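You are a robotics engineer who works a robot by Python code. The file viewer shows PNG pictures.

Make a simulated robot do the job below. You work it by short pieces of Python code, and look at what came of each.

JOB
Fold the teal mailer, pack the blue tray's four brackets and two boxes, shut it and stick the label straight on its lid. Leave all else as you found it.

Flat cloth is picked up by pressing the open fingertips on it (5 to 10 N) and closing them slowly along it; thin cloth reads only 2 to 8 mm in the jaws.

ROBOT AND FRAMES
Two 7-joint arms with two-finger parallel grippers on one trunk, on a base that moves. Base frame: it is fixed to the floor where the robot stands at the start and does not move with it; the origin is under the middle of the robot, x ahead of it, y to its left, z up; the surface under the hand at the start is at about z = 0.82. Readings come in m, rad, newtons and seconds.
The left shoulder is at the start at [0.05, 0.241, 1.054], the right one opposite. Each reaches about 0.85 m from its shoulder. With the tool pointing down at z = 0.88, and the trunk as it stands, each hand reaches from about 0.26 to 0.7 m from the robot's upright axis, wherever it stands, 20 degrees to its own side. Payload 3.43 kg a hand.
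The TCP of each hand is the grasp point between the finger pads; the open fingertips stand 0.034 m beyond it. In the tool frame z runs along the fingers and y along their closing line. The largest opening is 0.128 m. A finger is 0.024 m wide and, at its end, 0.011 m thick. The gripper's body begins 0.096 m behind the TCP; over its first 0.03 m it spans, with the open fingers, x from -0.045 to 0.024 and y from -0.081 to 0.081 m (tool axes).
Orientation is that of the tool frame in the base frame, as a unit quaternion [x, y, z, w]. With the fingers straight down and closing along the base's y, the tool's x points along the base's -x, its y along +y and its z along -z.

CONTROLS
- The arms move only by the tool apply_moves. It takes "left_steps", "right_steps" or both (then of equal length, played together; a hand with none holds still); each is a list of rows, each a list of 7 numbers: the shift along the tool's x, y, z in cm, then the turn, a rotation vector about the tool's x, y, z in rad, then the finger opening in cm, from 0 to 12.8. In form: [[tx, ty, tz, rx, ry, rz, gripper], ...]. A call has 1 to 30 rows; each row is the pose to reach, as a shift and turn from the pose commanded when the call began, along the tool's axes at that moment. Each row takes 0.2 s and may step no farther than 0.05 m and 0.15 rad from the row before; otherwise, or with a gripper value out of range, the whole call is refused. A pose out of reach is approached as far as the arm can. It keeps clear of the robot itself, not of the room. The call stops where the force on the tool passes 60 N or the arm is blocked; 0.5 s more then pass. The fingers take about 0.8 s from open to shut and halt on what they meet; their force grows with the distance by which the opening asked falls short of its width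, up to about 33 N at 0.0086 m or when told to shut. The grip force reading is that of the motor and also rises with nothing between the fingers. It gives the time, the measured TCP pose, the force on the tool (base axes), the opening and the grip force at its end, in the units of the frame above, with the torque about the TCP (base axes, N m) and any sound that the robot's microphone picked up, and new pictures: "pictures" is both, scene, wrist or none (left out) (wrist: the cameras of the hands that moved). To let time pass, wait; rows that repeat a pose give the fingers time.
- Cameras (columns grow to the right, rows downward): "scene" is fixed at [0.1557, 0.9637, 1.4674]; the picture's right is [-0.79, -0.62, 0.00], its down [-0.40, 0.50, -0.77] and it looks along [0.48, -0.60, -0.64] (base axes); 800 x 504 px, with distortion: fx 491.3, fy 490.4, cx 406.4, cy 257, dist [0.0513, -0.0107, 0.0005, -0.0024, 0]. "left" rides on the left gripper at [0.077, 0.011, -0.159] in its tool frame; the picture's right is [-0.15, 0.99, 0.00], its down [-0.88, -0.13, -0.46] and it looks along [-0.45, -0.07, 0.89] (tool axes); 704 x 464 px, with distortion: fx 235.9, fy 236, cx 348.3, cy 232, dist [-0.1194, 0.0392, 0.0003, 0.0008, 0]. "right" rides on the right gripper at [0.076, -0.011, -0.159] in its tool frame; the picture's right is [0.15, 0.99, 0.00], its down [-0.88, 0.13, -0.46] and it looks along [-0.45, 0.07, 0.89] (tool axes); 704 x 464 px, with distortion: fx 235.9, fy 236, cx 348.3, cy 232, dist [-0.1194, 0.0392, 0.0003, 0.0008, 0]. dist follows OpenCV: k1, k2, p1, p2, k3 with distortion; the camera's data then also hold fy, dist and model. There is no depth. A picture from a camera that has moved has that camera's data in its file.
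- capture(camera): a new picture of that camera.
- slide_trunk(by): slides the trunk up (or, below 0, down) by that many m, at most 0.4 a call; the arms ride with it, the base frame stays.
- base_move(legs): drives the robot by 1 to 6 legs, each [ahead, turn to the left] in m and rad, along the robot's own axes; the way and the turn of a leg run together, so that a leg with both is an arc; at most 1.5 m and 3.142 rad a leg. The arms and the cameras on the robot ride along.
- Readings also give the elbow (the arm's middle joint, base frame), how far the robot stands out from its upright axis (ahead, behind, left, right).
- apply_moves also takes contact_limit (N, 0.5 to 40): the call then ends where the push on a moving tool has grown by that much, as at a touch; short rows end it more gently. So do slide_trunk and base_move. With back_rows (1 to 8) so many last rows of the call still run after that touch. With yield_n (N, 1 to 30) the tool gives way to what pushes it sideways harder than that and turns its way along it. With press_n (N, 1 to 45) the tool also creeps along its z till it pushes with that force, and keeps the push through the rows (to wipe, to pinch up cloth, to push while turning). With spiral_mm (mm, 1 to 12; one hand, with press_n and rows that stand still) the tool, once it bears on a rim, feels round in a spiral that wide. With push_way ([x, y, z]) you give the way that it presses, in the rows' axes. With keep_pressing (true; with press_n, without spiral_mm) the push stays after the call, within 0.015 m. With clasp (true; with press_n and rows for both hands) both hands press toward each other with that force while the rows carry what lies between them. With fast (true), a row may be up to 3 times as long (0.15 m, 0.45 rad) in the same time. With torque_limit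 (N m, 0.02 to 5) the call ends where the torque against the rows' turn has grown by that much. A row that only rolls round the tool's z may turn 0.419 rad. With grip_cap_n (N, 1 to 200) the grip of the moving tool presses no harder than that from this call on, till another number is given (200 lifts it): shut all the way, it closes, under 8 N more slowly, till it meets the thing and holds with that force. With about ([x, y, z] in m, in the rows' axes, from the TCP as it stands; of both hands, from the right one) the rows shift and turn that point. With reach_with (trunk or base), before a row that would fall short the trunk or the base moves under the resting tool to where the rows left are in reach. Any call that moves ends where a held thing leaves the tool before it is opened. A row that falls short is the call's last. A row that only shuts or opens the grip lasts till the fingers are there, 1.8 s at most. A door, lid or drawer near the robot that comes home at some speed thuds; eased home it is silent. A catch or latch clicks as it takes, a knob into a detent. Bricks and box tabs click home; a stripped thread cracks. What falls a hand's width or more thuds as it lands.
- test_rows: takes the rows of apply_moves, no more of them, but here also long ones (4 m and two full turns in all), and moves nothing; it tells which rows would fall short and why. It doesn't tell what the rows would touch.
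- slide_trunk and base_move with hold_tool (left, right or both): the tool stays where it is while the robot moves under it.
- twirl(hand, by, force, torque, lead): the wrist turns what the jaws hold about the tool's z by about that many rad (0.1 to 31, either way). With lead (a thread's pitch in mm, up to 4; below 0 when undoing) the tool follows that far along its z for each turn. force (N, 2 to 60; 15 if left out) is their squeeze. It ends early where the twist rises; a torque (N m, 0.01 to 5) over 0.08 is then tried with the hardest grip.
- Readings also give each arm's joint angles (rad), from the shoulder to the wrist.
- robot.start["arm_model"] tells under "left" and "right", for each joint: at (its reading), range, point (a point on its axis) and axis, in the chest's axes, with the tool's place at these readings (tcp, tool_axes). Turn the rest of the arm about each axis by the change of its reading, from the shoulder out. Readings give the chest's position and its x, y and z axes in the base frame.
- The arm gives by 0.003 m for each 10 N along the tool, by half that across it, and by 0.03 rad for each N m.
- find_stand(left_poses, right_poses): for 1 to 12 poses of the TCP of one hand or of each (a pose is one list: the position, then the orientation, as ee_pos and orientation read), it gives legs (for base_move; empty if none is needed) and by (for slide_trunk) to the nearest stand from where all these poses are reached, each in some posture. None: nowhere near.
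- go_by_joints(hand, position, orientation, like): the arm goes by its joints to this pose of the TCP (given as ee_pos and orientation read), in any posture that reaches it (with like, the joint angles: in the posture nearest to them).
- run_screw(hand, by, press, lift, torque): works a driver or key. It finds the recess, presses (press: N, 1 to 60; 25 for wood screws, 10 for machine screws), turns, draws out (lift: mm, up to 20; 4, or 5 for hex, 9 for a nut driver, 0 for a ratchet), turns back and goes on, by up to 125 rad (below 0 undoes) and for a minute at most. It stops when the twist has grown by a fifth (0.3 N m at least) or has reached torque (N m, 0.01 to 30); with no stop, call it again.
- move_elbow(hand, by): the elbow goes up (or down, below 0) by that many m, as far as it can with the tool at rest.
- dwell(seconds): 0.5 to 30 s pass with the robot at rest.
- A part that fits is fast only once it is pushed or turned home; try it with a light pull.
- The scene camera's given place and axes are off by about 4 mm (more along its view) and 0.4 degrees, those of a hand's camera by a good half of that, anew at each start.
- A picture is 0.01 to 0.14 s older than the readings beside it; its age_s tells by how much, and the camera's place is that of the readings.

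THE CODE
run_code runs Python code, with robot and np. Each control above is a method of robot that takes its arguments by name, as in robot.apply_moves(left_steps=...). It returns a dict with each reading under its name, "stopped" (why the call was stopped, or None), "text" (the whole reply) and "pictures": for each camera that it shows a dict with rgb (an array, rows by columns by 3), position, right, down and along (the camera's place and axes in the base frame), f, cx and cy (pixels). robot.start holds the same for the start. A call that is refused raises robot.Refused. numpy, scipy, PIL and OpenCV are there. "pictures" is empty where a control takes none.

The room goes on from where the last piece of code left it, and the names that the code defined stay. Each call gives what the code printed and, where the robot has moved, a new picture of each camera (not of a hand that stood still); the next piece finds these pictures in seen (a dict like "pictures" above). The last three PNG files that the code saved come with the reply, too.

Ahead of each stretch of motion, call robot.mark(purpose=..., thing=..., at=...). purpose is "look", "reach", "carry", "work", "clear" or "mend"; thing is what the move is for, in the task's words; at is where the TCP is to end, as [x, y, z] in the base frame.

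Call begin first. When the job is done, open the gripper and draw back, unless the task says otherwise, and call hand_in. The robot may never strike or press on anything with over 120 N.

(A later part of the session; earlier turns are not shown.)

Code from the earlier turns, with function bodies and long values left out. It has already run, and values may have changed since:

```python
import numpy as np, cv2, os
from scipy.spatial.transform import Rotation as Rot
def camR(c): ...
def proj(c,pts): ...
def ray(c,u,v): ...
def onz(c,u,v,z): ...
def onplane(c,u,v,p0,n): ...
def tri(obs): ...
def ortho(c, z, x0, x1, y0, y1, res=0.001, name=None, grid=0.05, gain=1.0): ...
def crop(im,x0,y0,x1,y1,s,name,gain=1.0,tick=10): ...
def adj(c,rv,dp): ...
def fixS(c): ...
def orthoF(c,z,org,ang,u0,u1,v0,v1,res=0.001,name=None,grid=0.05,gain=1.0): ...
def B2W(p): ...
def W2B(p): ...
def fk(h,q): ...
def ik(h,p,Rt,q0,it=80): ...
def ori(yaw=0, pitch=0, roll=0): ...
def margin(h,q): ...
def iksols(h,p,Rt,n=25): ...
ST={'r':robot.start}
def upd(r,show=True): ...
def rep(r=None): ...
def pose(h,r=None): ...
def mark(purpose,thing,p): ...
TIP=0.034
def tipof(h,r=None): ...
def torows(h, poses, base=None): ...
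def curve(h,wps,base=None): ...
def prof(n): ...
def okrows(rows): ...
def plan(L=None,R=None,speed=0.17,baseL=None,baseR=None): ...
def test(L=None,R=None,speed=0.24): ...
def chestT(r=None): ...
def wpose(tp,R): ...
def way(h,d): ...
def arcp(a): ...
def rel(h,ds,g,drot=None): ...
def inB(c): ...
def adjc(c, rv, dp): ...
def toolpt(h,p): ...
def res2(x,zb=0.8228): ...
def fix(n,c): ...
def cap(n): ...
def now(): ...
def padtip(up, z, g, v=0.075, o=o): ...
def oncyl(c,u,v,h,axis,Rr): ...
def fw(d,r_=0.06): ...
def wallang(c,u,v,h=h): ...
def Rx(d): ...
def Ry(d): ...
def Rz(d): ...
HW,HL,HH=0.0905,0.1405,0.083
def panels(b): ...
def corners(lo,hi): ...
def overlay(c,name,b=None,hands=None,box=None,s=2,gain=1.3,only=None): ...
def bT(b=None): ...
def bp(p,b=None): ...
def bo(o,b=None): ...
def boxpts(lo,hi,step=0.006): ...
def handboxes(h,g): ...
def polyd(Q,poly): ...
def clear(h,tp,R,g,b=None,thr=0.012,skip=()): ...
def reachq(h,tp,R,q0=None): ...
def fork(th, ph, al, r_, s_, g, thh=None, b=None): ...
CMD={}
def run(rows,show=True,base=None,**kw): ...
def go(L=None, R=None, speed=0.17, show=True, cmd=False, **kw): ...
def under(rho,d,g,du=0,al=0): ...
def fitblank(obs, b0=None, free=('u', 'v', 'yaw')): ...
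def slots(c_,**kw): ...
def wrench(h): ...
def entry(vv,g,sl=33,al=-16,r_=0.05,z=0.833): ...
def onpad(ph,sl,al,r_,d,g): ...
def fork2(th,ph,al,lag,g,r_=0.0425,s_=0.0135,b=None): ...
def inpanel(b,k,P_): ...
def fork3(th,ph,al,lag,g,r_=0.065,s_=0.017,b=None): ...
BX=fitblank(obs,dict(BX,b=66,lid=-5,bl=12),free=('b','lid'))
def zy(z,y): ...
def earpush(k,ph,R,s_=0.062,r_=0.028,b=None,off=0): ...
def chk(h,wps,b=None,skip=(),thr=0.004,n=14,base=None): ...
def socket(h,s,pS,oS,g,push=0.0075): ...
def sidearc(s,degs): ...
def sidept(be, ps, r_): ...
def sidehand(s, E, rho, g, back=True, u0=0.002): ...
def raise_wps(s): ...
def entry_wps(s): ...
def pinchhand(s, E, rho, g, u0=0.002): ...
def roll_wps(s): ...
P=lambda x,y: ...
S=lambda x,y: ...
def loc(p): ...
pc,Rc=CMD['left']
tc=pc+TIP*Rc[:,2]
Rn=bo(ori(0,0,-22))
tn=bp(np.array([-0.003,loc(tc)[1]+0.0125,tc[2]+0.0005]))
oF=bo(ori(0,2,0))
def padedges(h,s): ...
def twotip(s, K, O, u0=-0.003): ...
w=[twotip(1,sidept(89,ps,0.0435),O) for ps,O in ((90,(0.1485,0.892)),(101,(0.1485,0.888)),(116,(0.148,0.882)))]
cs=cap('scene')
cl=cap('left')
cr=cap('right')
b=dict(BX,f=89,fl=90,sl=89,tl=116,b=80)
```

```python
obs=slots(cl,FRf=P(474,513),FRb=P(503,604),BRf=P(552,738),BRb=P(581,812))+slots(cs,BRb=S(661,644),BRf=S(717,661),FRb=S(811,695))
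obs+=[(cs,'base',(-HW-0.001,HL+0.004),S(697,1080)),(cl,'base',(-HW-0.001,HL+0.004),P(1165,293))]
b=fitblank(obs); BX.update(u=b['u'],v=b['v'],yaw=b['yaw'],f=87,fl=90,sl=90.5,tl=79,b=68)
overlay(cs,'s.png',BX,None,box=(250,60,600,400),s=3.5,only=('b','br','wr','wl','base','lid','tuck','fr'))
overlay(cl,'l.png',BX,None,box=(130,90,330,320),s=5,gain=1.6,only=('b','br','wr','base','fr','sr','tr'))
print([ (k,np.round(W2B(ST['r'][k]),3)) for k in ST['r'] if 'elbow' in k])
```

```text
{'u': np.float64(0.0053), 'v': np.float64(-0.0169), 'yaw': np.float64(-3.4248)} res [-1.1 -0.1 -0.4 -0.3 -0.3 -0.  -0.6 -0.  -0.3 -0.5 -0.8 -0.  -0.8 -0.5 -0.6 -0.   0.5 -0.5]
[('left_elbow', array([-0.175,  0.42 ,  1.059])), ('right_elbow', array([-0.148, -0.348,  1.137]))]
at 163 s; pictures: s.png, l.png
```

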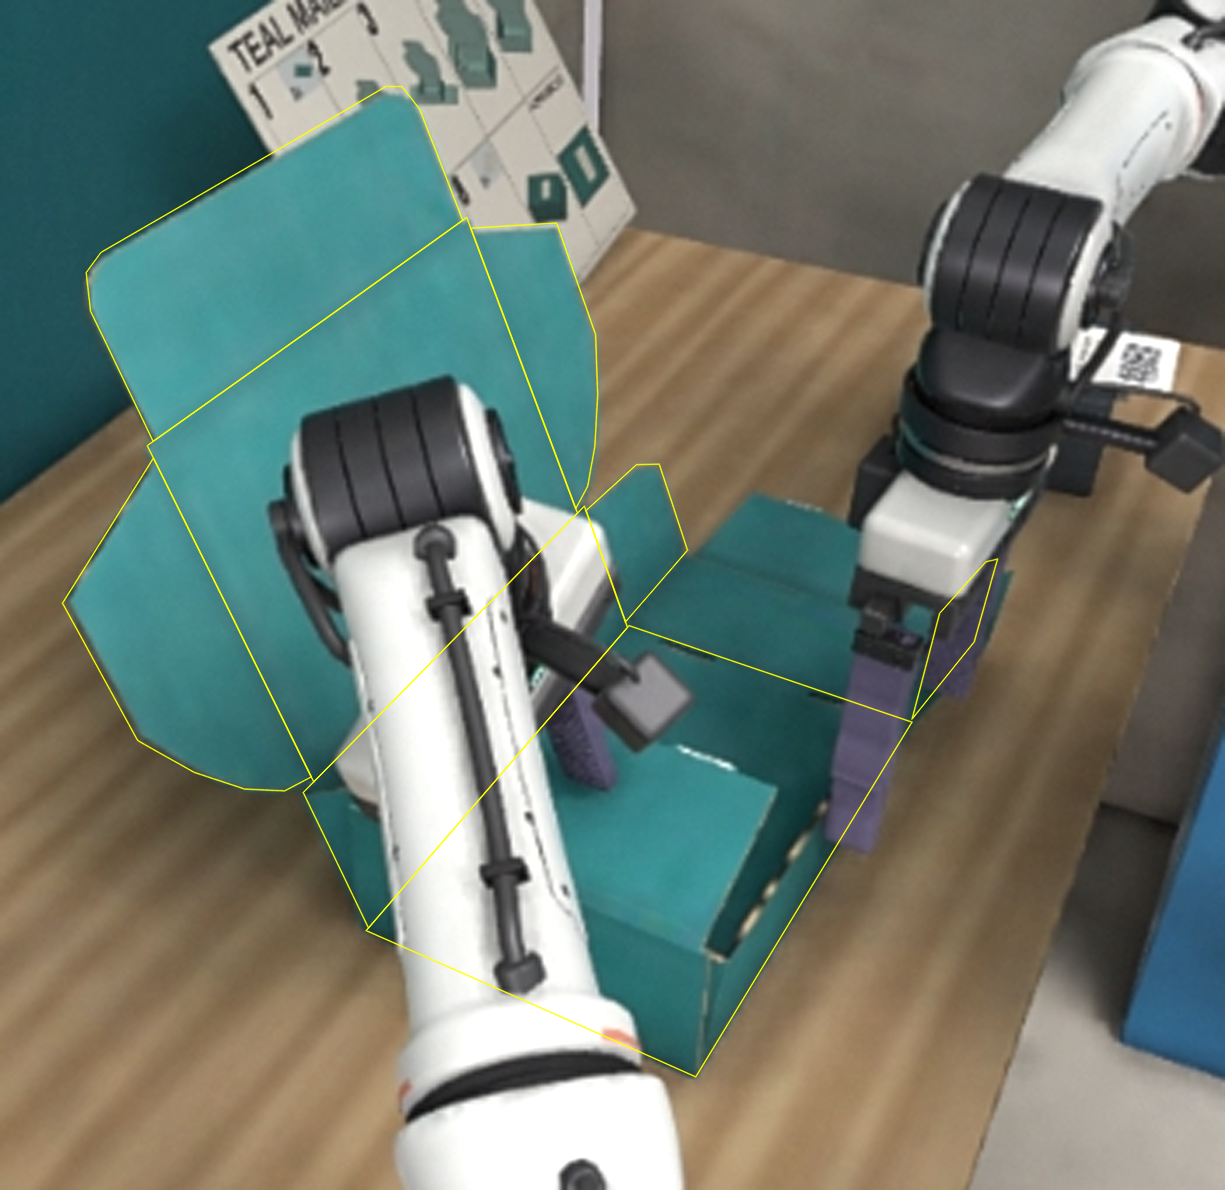

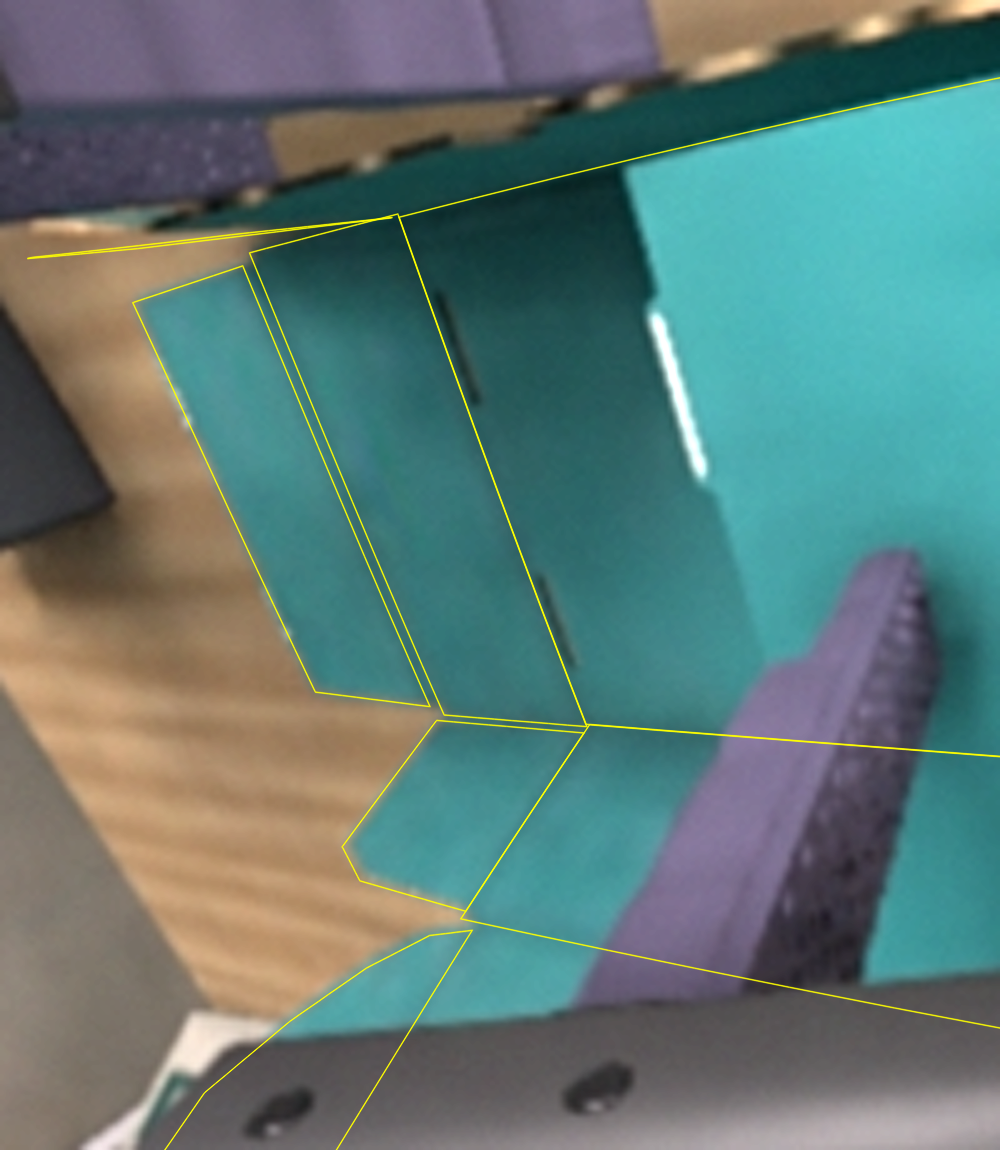

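```python
def earpinch(bang,s_,h_,el,g,lean=0):
    b=dict(BX,b=bang,br=0); Rp,t,poly=panels(b)['br']; sg=np.sign(poly[2][1])
    z=-np.cos(np.radians(el))*Rp[:,0]-np.sin(np.radians(el))*sg*Rp[:,1]+lean*Rp[:,2]
    return (t+Rp@[s_,sg*h_,-0.0015],zy(z,-Rp[:,2]),g)
el=38
wg=earpinch(68,0.022,0.036,el,0.04)
print(wg[0],wg[1][:,0],wg[1][:,2])
wpre=(wg[0]-0.085*wg[1][:,2],wg[1],0.05)
oM=Rot.from_matrix([oF,wg[1]]); 
from scipy.spatial.transform import Slerp
sl_=Slerp([0,1],oM)
wR=[(bp([-0.125,-0.046,0.892]),oF,0.12),(bp([-0.122,-0.075,0.935]),sl_(0.06).as_matrix(),0.11),(bp([-0.04,-0.2,0.955]),sl_(0.45).as_matrix(),0.07),(bp([0.075,-0.245,0.935]),sl_(0.9).as_matrix(),0.05),wpre,wg]
print(wpre[0])
chk('right',wR,dict(BX,f=78),thr=0.008,n=30)
test(R=wR)
q=None
s_,f_=curve('right',wR)
for a in np.linspace(0,1,11):
    w=f_(a); q,e=reachq('right',w[0],w[1],q); print(round(a,1),np.round(q,2),round(e,4),np.round(w[0]-0.27*w[1][:,2],3))
print(robot.start['arm_model']['right'])
```

```text
[ 0.1008 -0.1854  0.8558] [0.3314 0.5969 0.7306] [-0.1831  0.8004 -0.5708]
[ 0.1163 -0.2534  0.9043]
0.03 [-0.122 -0.058  0.896] ik 0.0 [('tip+1', 'f', 2), ('tip-1', 'f', 3)]
0.8 [ 0.068 -0.266  0.934] ik 0.0011 []
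0.83 [ 0.093 -0.263  0.924] ik 0.012 []
0.87 [ 0.114 -0.256  0.91 ] ik 0.0218 []
0.9 [ 0.116 -0.248  0.897] ik 0.0217 []
0.93 [ 0.115 -0.232  0.884] ik 0.0163 []
0.97 [ 0.11  -0.211  0.87 ] ik 0.015 []
right hand would fall short: row 17, 18, 19 (row 17: joint 6 at its end (1 is at the shoulder); short by 0.03 m and 0.105 rad; another posture of the arm reaches the last pose; with reach_with the robot looks for a place from which the rows are in reach)
0.0 [ 1.83  0.43 -1.53  1.95 -1.33  1.61 -1.54] 0.0 [-0.118 -0.049  1.153]
0.1 [ 1.9   0.55 -1.45  1.95 -1.17  1.71 -1.53] 0.0001 [-0.114 -0.093  1.205]
0.2 [ 1.88  0.7  -1.45  1.87 -1.09  1.75 -1.55] 0.0 [-0.075 -0.156  1.213]
0.3 [ 1.85  0.81 -1.46  1.7  -1.03  1.81 -1.58] 0.0001 [-0.023 -0.228  1.211]
0.4 [ 1.81  0.84 -1.48  1.48 -0.98  1.86 -1.59] 0.0001 [ 0.024 -0.293  1.2  ]
0.5 [ 1.78  0.83 -1.5   1.27 -0.92  1.89 -1.56] 0.0 [ 0.059 -0.344  1.184]
0.6 [ 1.74  0.8  -1.52  1.05 -0.87  1.91 -1.52] 0.0 [ 0.086 -0.393  1.161]
0.7 [ 1.69  0.74 -1.53  0.79 -0.8   1.94 -1.47] 0.0001 [ 0.11  -0.436  1.134]
0.8 [ 1.79  0.5  -2.43  0.36 -0.01  1.97 -1.62] 0.0011 [ 0.134 -0.466  1.104]
0.9 [ 1.71  0.48 -2.48  0.36  0.14  1.83 -1.5 ] 0.0217 [ 0.166 -0.464  1.051]
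1.0 [ 1.66  0.42 -2.47  0.45  0.15  1.7  -1.5 ] 0.0001 [ 0.15  -0.402  1.01 ]
{'at': [1.90747, -0.03159, -1.20114, 1.38562, -1.2809, 1.96699, -1.60204], 'range': [[-1.15192, 2.96706], [-0.40143, 2.56563], [-2.56563, 2.56563], [0.03491, 2.51327], [-2.86234, 2.86234], [-2.00713, 2.00713], [-3.00197, 3.00197]], 'point': [[0.05, -0.1767, 0.0], [0.05, -0.2411, 0.0], [0.1377, -0.2382, 0.0307], [0.3395, -0.2127, 0.109], [0.3614, -0.1271, 0.1514], [0.3673, 0.061, 0.2302], [0.3673, 0.061, 0.1752]], 'axis': [[0.0, -1.0, 0.0], [0.3304, 0.0, -0.9438], [0.9434, 0.0315, 0.3302], [-0.2973, -0.3612, 0.8838], [0.0291, 0.9218, 0.3865], [-0.9995, 0.0315, 0.0], [0.0, 0.0006, -1.0]], 'slides': [False, False, False, False, False, False, False], 'tcp': [0.3673, 0.0611, -0.0058], 'tool_axes': [[-1.0, 0.0003, 0.0], [0.0003, 1.0, 0.0006], [0.0, 0.0006, -1.0]]}
at 163 s; pictures: scene
```

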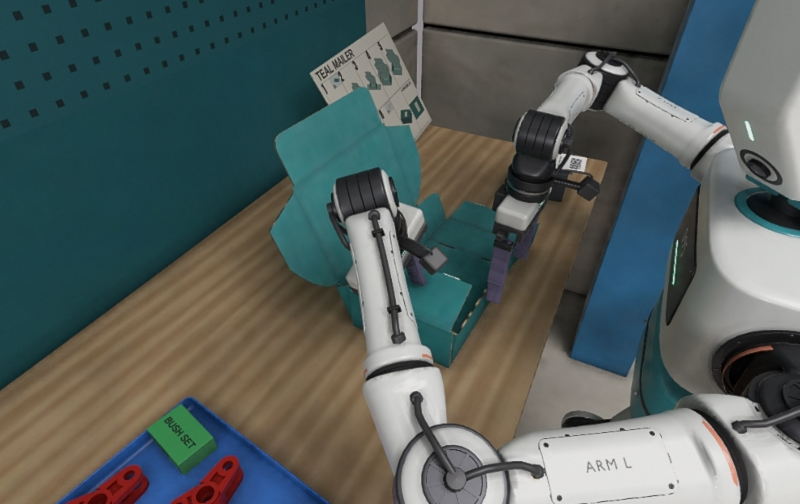

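```python
el=35
wf=earpinch(88,0.022,0.036,el,0.0)
Rg=earpinch(86,0.022,0.036,el,0,lean=-0.08)[1]
wg=(wf[0]+Rz(BX['yaw'])@[0.014,0,0],Rg,0.06)
wpre=(wg[0]-0.08*Rg[:,2]+[0.004,0,0],Rg,0.065)
sl_=Slerp([0,1],Rot.from_matrix([oF,Rg]))
wR=[(bp([-0.127,-0.046,0.892]),oF,0.12),(bp([-0.122,-0.075,0.935]),sl_(0.06).as_matrix(),0.11),(bp([-0.04,-0.19,0.95]),sl_(0.5).as_matrix(),0.08),(bp([0.07,-0.24,0.93]),sl_(0.95).as_matrix(),0.065),wpre,wg]
print(wpre[0],wg[0],Rg[:,2])
chk('right',wR,dict(BX,f=78),thr=0.008,n=30)
test(R=wR+[wf])
q=None
s_,f_=curve('right',wR)
for a in np.linspace(0,1,11):
    w=f_(a); q,e=reachq('right',w[0],w[1],q); print(round(a,1),np.round(q,2),round(e,4),np.round(w[0]-0.27*w[1][:,2],3))
```

```text
[ 0.0996 -0.2505  0.905 ] [ 0.1026 -0.1855  0.8589] [ 0.0884  0.8127 -0.5759]
0.03 [-0.124 -0.057  0.895] ik 0.0 [('tip+1', 'f', 4), ('tip-1', 'f', 5)]
every row is in reach
0.0 [ 1.83  0.43 -1.53  1.95 -1.33  1.61 -1.54] 0.0 [-0.118 -0.049  1.153]
0.1 [ 1.9   0.56 -1.45  1.97 -1.18  1.69 -1.53] 0.0001 [-0.12  -0.096  1.204]
0.2 [ 1.87  0.73 -1.43  1.93 -1.12  1.69 -1.54] 0.0 [-0.09  -0.159  1.209]
0.3 [ 1.83  0.87 -1.42  1.83 -1.07  1.69 -1.56] 0.0001 [-0.054 -0.23   1.206]
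0.4 [ 1.78  0.97 -1.42  1.69 -1.01  1.68 -1.57] 0.0 [-0.022 -0.298  1.194]
0.5 [ 1.74  1.01 -1.43  1.56 -0.95  1.66 -1.55] 0.0 [ 0.002 -0.352  1.178]
0.6 [ 1.69  1.05 -1.43  1.43 -0.88  1.62 -1.5 ] 0.0 [ 0.017 -0.405  1.155]
0.7 [ 1.63  1.07 -1.44  1.31 -0.8   1.56 -1.44] 0.0 [ 0.028 -0.448  1.127]
0.8 [ 1.58  1.04 -1.44  1.18 -0.73  1.5  -1.39] 0.0 [ 0.043 -0.473  1.098]
0.9 [ 1.5   0.92 -1.46  1.   -0.69  1.43 -1.4 ] 0.0001 [ 0.076 -0.466  1.055]
1.0 [ 1.43  0.87 -1.48  1.13 -0.71  1.24 -1.36] 0.0002 [ 0.079 -0.405  1.014]
at 163 s; pictures: scene
```

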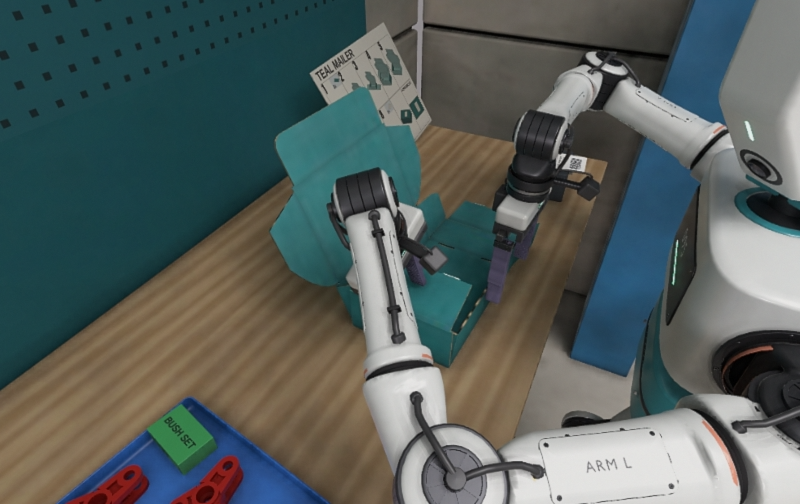

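```python
mark('reach','back wall of the mailer',wg[0]-TIP*Rg[:,2])
r=go(R=wR,speed=0.17)
cs=cap('scene'); cl=cap('left'); cr=cap('right')
overlay(cr,'r.png',BX,['right'],s=2,gain=1.5,only=('b','br','base','tl','bl'))
```

```text
t 168.0 stopped: None
 l tcp[0.0097 0.1163 0.9439] tip[0.009  0.1031 0.9126] z[-0.022 -0.387 -0.922] y[ 0.07   0.919 -0.388] F[-0.1 -1.3  5.4] gap 0.056 gf 1.3 q[ 1.55  0.66 -1.21  1.58  1.82 -1.61  0.89]
 r tcp[ 0.0999 -0.2142  0.8799] tip[ 0.103  -0.1865  0.8604] z[ 0.092  0.813 -0.575] y[ 0.992 -0.126 -0.02 ] F[-0.1 -0.1  1. ] gap 0.0645 gf 0.1 q[ 1.44  0.88 -1.48  1.14 -0.71  1.24 -1.36]
 >> right joints allow a turn about the tool's z of: [4.712, -1.745]
at 168 s; pictures: scene, right, r.png
```

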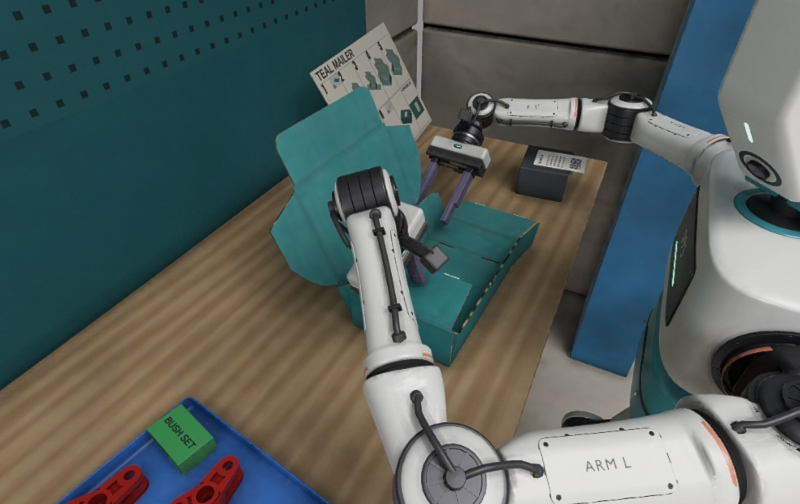

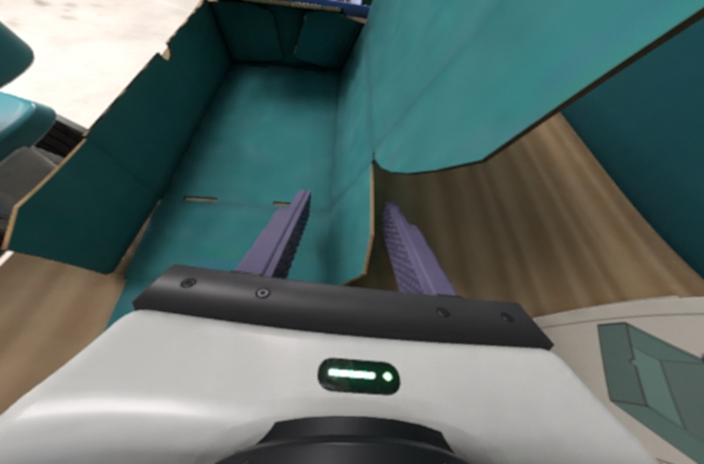

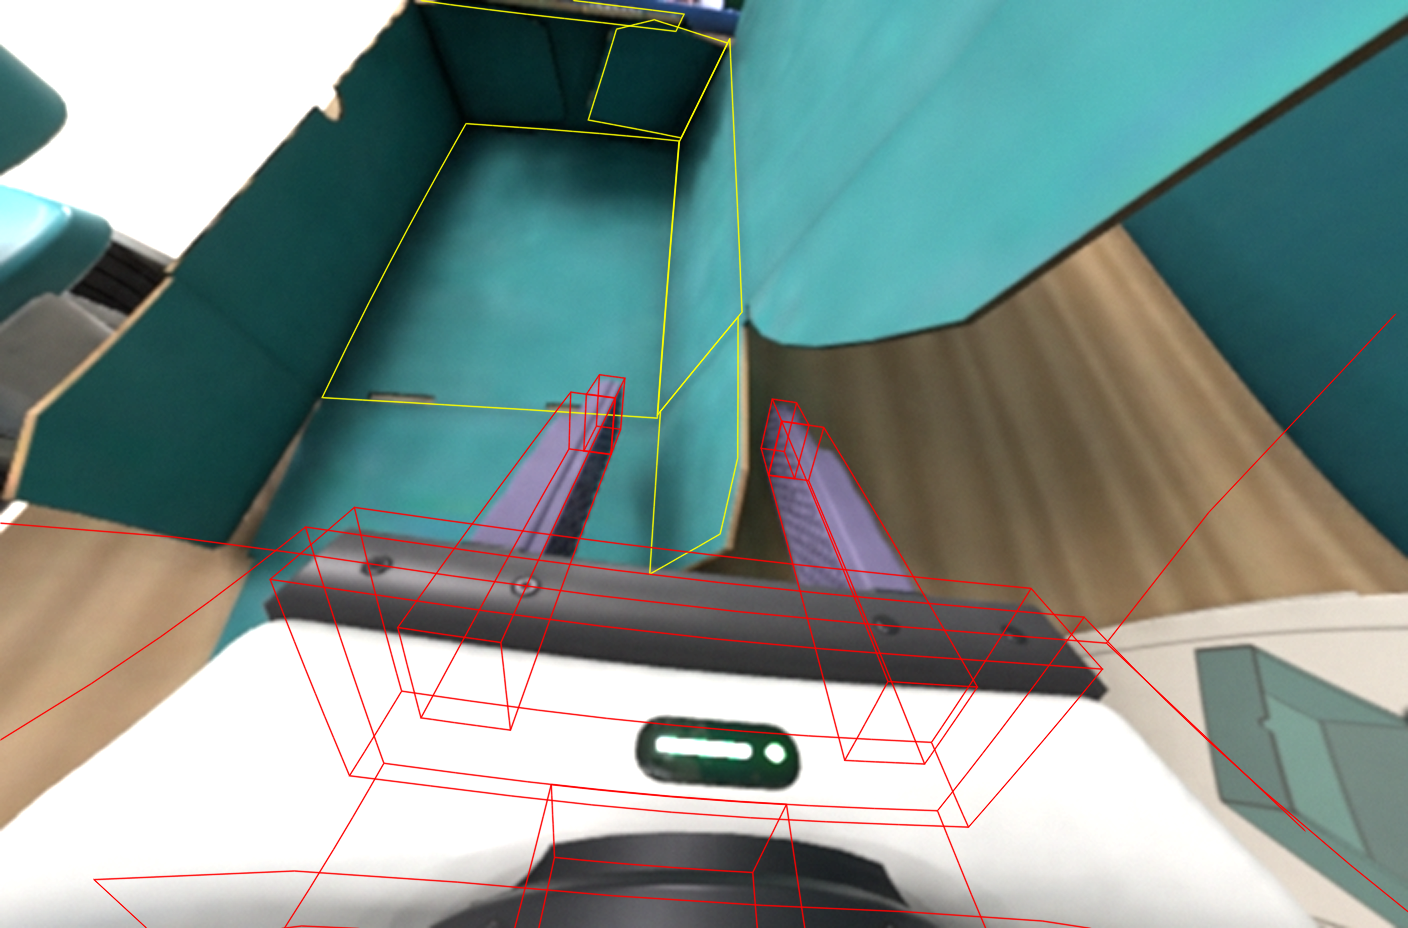

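```python
mark('work','back wall of the mailer',wf[0]-TIP*wf[1][:,2])
r=go(R=[(wf[0]+[0.003,0,0],wf[1],0.02),wf,wf],speed=0.035)
cs=cap('scene'); cl=cap('left'); cr=cap('right')
b=dict(BX,b=88,bl=90,f=82)
overlay(cr,'r.png',b,None,box=(150,0,450,260),s=4,gain=2.5,only=('b','br','base','tl','bl','f','fl'))
overlay(cs,'s.png',b,None,box=(250,60,600,400),s=3.5,only=('f','b','base','tl','sl','lid'))
print(padedges('left',1))
```

```text
t 169.6 stopped: None
 l tcp[0.0103 0.1154 0.9431] tip[0.0094 0.1021 0.9118] z[-0.026 -0.392 -0.919] y[ 0.069  0.917 -0.393] F[-1.3  0.5  2.4] gap 0.0559 gf 0.9 q[ 1.55  0.66 -1.21  1.58  1.82 -1.61  0.88]
 r tcp[ 0.0862 -0.2117  0.8766] tip[ 0.0871 -0.1838  0.8571] z[ 0.026  0.819 -0.573] y[ 0.997 -0.06  -0.04 ] F[0.7 0.4 0.2] gap 0.0022 gf 33.1 q[ 1.43  0.87 -1.47  1.13 -0.7   1.3  -1.4 ]
 >> right joints allow a turn about the tool's z of: [4.712, -1.745]
(array([-0.0033,  0.0933,  0.0998]), array([-0.0026,  0.1447,  0.0778]))
at 170 s; pictures: scene, right, r.png, s.png
```

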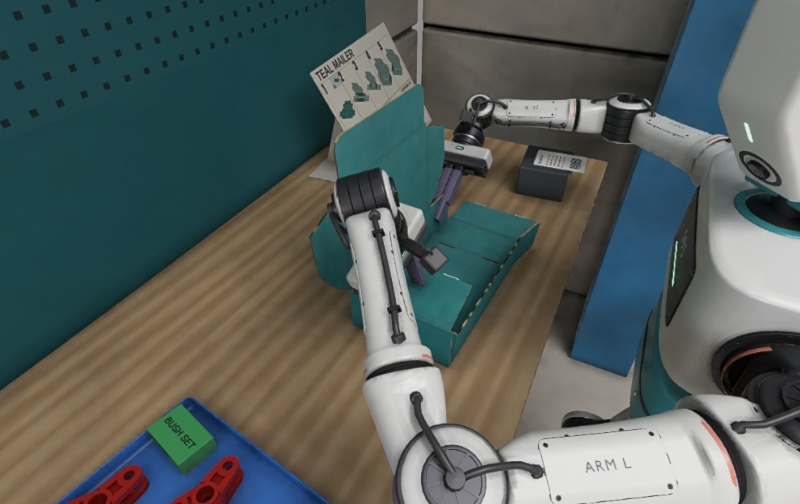

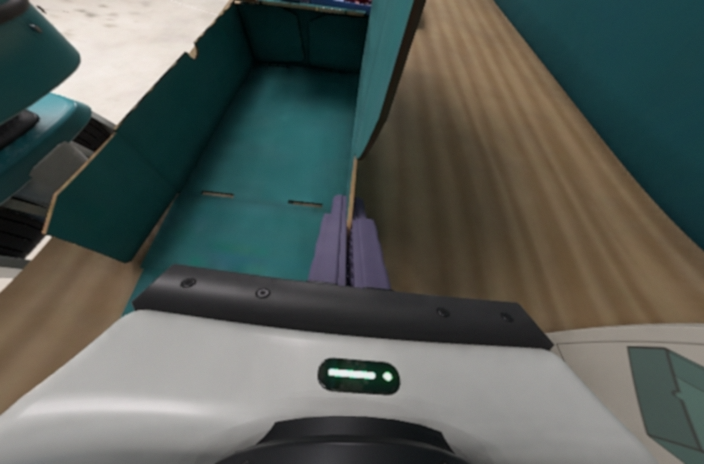

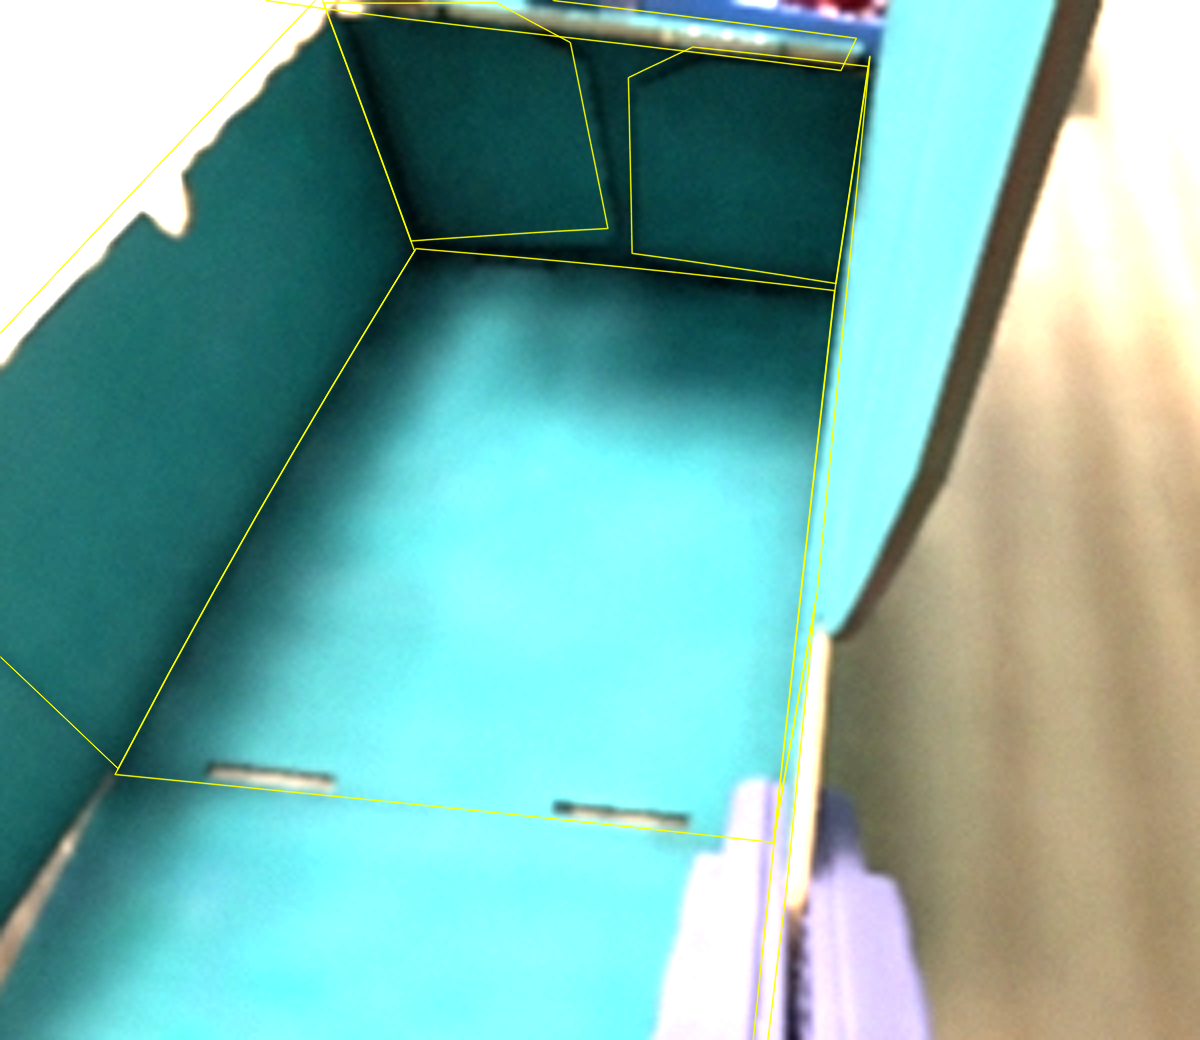

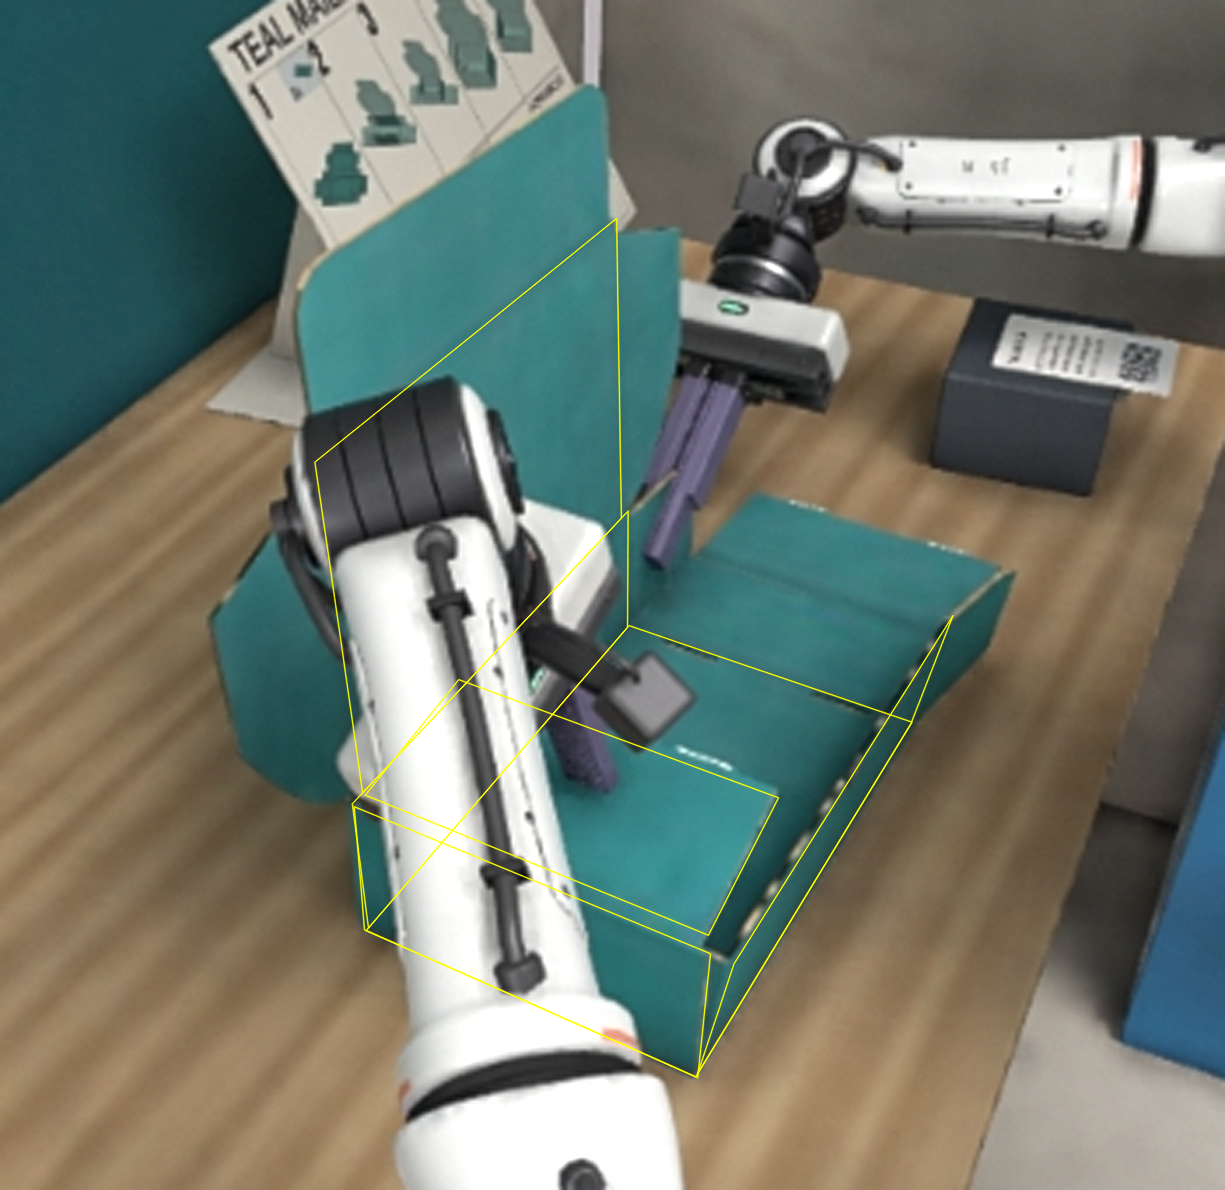

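```python
BX.update(b=88,bl=90,f=86)
w=[twotip(1,sidept(89.8,ps,0.046),O) for ps,O in ((90,(0.1475,0.893)),(105,(0.1475,0.887)),(120,(0.147,0.881)),(140,(0.1463,0.873)),(158,(0.1458,0.866)))]
print([round(x[2],4) for x in w])
chk('left',w,BX,skip=('sl','tl','stl','fl','bl'),thr=0.01,n=8)
mark('work','left side wall of the mailer',w[-1][0]-TIP*w[-1][1][:,2])
r=go(L=w,speed=0.03,contact_limit=16)
print(padedges('left',1))
cs=cap('scene'); cl=cap('left'); cr=cap('right')
b=dict(BX,tl=158,sl=90)
overlay(cr,'r.png',b,['left'],box=(200,0,400,110),s=6,gain=2.5,only=('base','tl'))
overlay(cl,'l.png',b,None,box=(200,20,500,300),s=4,gain=1.6,only=('base','tl','sl'))
```

```text
[np.float64(0.0599), np.float64(0.0576), np.float64(0.0525), np.float64(0.0422), np.float64(0.03)]
t 174.0 stopped: None
 l tcp[0.0104 0.1159 0.901 ] tip[0.0103 0.1148 0.867 ] z[-0.002 -0.032 -0.999] y[ 0.057  0.998 -0.032] F[ 0.7 -2.6  3.7] gap 0.0293 gf 1.6 q[ 1.62  0.48 -1.38  1.55  1.62 -1.75  1.02]
 r tcp[ 0.0861 -0.2112  0.8766] tip[ 0.087  -0.1834  0.8571] z[ 0.026  0.819 -0.573] y[ 0.997 -0.06  -0.04 ] F[ 0.7  1.7 -0.1] gap 0.0022 gf 33.1 q[ 1.43  0.87 -1.47  1.12 -0.7   1.31 -1.39]
 >> left joints allow a turn about the tool's z of: [4.014, -1.92]
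(array([-0.0029,  0.1172,  0.0445]), array([-0.0029,  0.1465,  0.0435]))
at 174 s; pictures: scene, left, r.png, l.png
```

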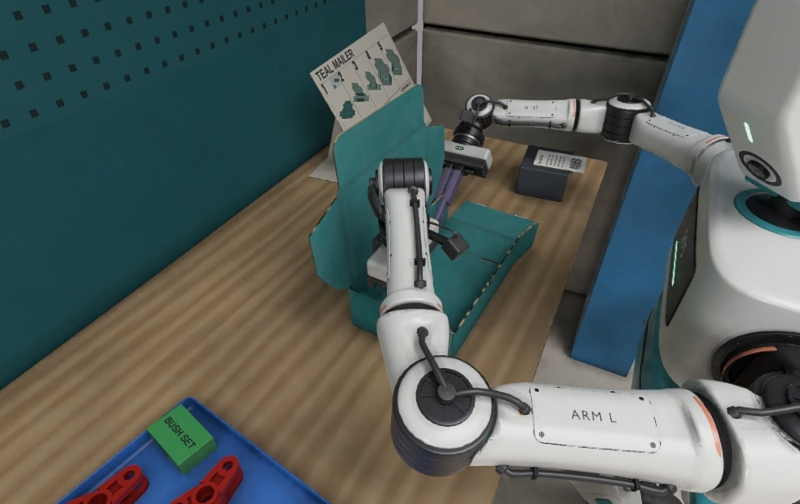

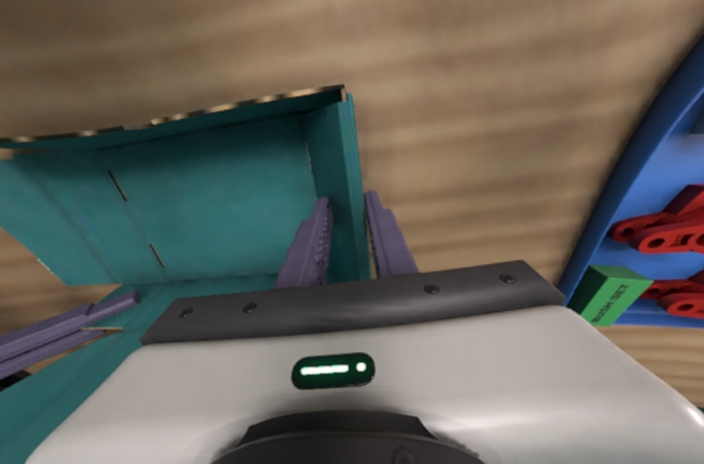

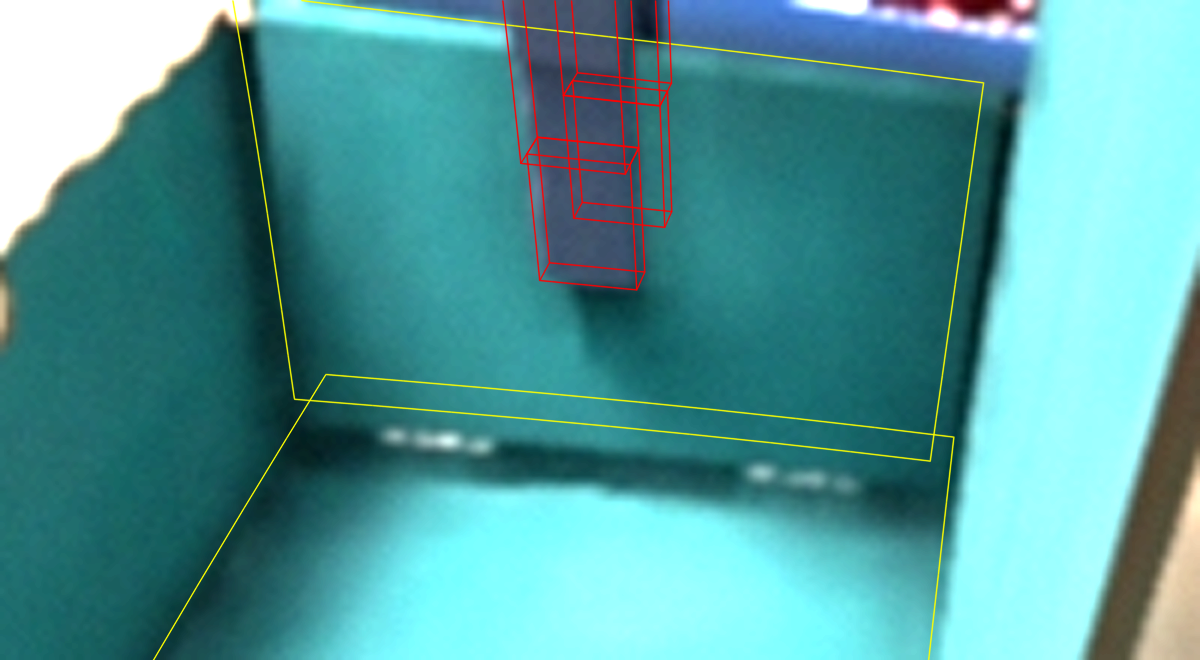

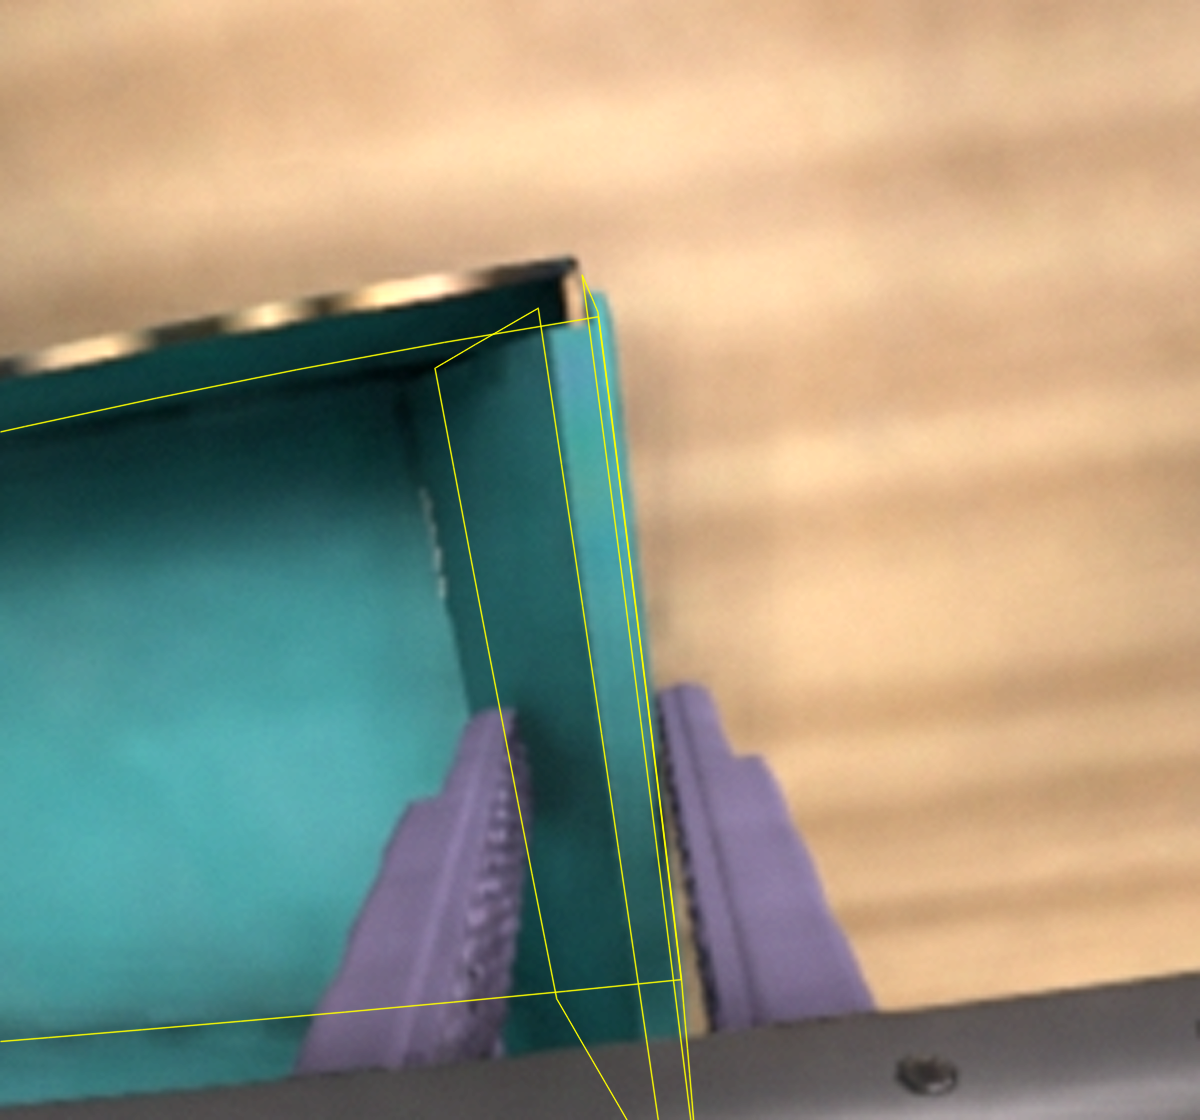

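```python
oV=bo(ori(0,0,0))
def vpinch(s,vo,z,g,gcmd=None,u0=-0.003):
    return (bp(np.array([u0,s*(vo-g/2),z])),bo(ori(0,0,0)),g if gcmd is None else gcmd)
w=[vpinch(1,0.146,0.8645,0.021),vpinch(1,0.146,0.8635,0.014),vpinch(1,0.146,0.862,0.012,0.008)]
mark('work','left side wall of the mailer',w[-1][0]-TIP*oV[:,2])
r=go(L=w,speed=0.012,cmd=True)
print(r['text'][-900:])
print(padedges('left',1))
cs=cap('scene'); cl=cap('left'); cr=cap('right')
b=dict(BX,tl=180,sl=90)
crop(cr['rgb'],200,0,400,110,6,'r.png',3)
overlay(cl,'l.png',b,None,box=(250,60,450,280),s=5,gain=2,only=('base',))
```

```text
t 175.9 stopped: None
 l tcp[0.011  0.1196 0.8972] tip[0.0111 0.1188 0.8632] z[ 0.003 -0.023 -1.   ] y[ 0.069  0.997 -0.022] F[ 0.5 -6.7  7.7] gap 0.0184 gf 27.8 q[ 1.62  0.5  -1.4   1.56  1.62 -1.74  1.  ]
 r tcp[ 0.0868 -0.2109  0.8776] tip[ 0.0878 -0.183   0.8582] z[ 0.028  0.82  -0.571] y[ 0.997 -0.062 -0.039] F[0.2 4.7 0.2] gap 0.0022 gf 33.1 q[ 1.42  0.87 -1.47  1.13 -0.7   1.3  -1.4 ]
 >> left joints allow a turn about the tool's z of: [4.014, -1.92]
2]
left_orientation: [-0.075, 0.997, -0.011, 0.003]
left_force: [1.9, -6.4, 7.7]
left_torque: [-0.63, 0.0, -0.22]
left_finger_gap: 0.0184
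left_grip_force: 27.8
left_joint angles: [1.616, 0.497, -1.403, 1.564, 1.62, -1.74, 1.004]
left_elbow: [0.2808, 0.7576, 1.0783]
right_ee_pos: [0.6369, 0.2365, 0.8776]
right_orientation: [0.582, 0.668, 0.287, -0.363]
right_force: [-0.8, 4.6, 0.2]
right_torque: [0.03, 0.05, -0.01]
right_finger_gap: 0.0022
right_grip_force: 33.1
right_joint angles: [1.421, 0.867, -1.473, 1.127, -0.698, 1.299, -1.398]
right_elbow: [0.4014, -0.0734, 1.0281]
left joints allow a turn about the tool's z of: [4.014, -1.92]
trunk travel left (down, up): [-0.23, 0.171]
robot x, y, heading: [0.0402, 0.322, 0.22]
stands out: [0.629, 0.28, 0.437, 0.526]
chest position: [0.0377, 0.3207, 1.0604]
chest axes: [[0.9754, 0.2203, 0.0003], [-0.2203, 0.9754, 0.0003], [-0.0003, -0.0003, 1.0]]
(array([-0.0024,  0.1266,  0.0404]), array([-0.0022,  0.145 ,  0.04  ]))
at 176 s; pictures: scene, left, r.png, l.png
```

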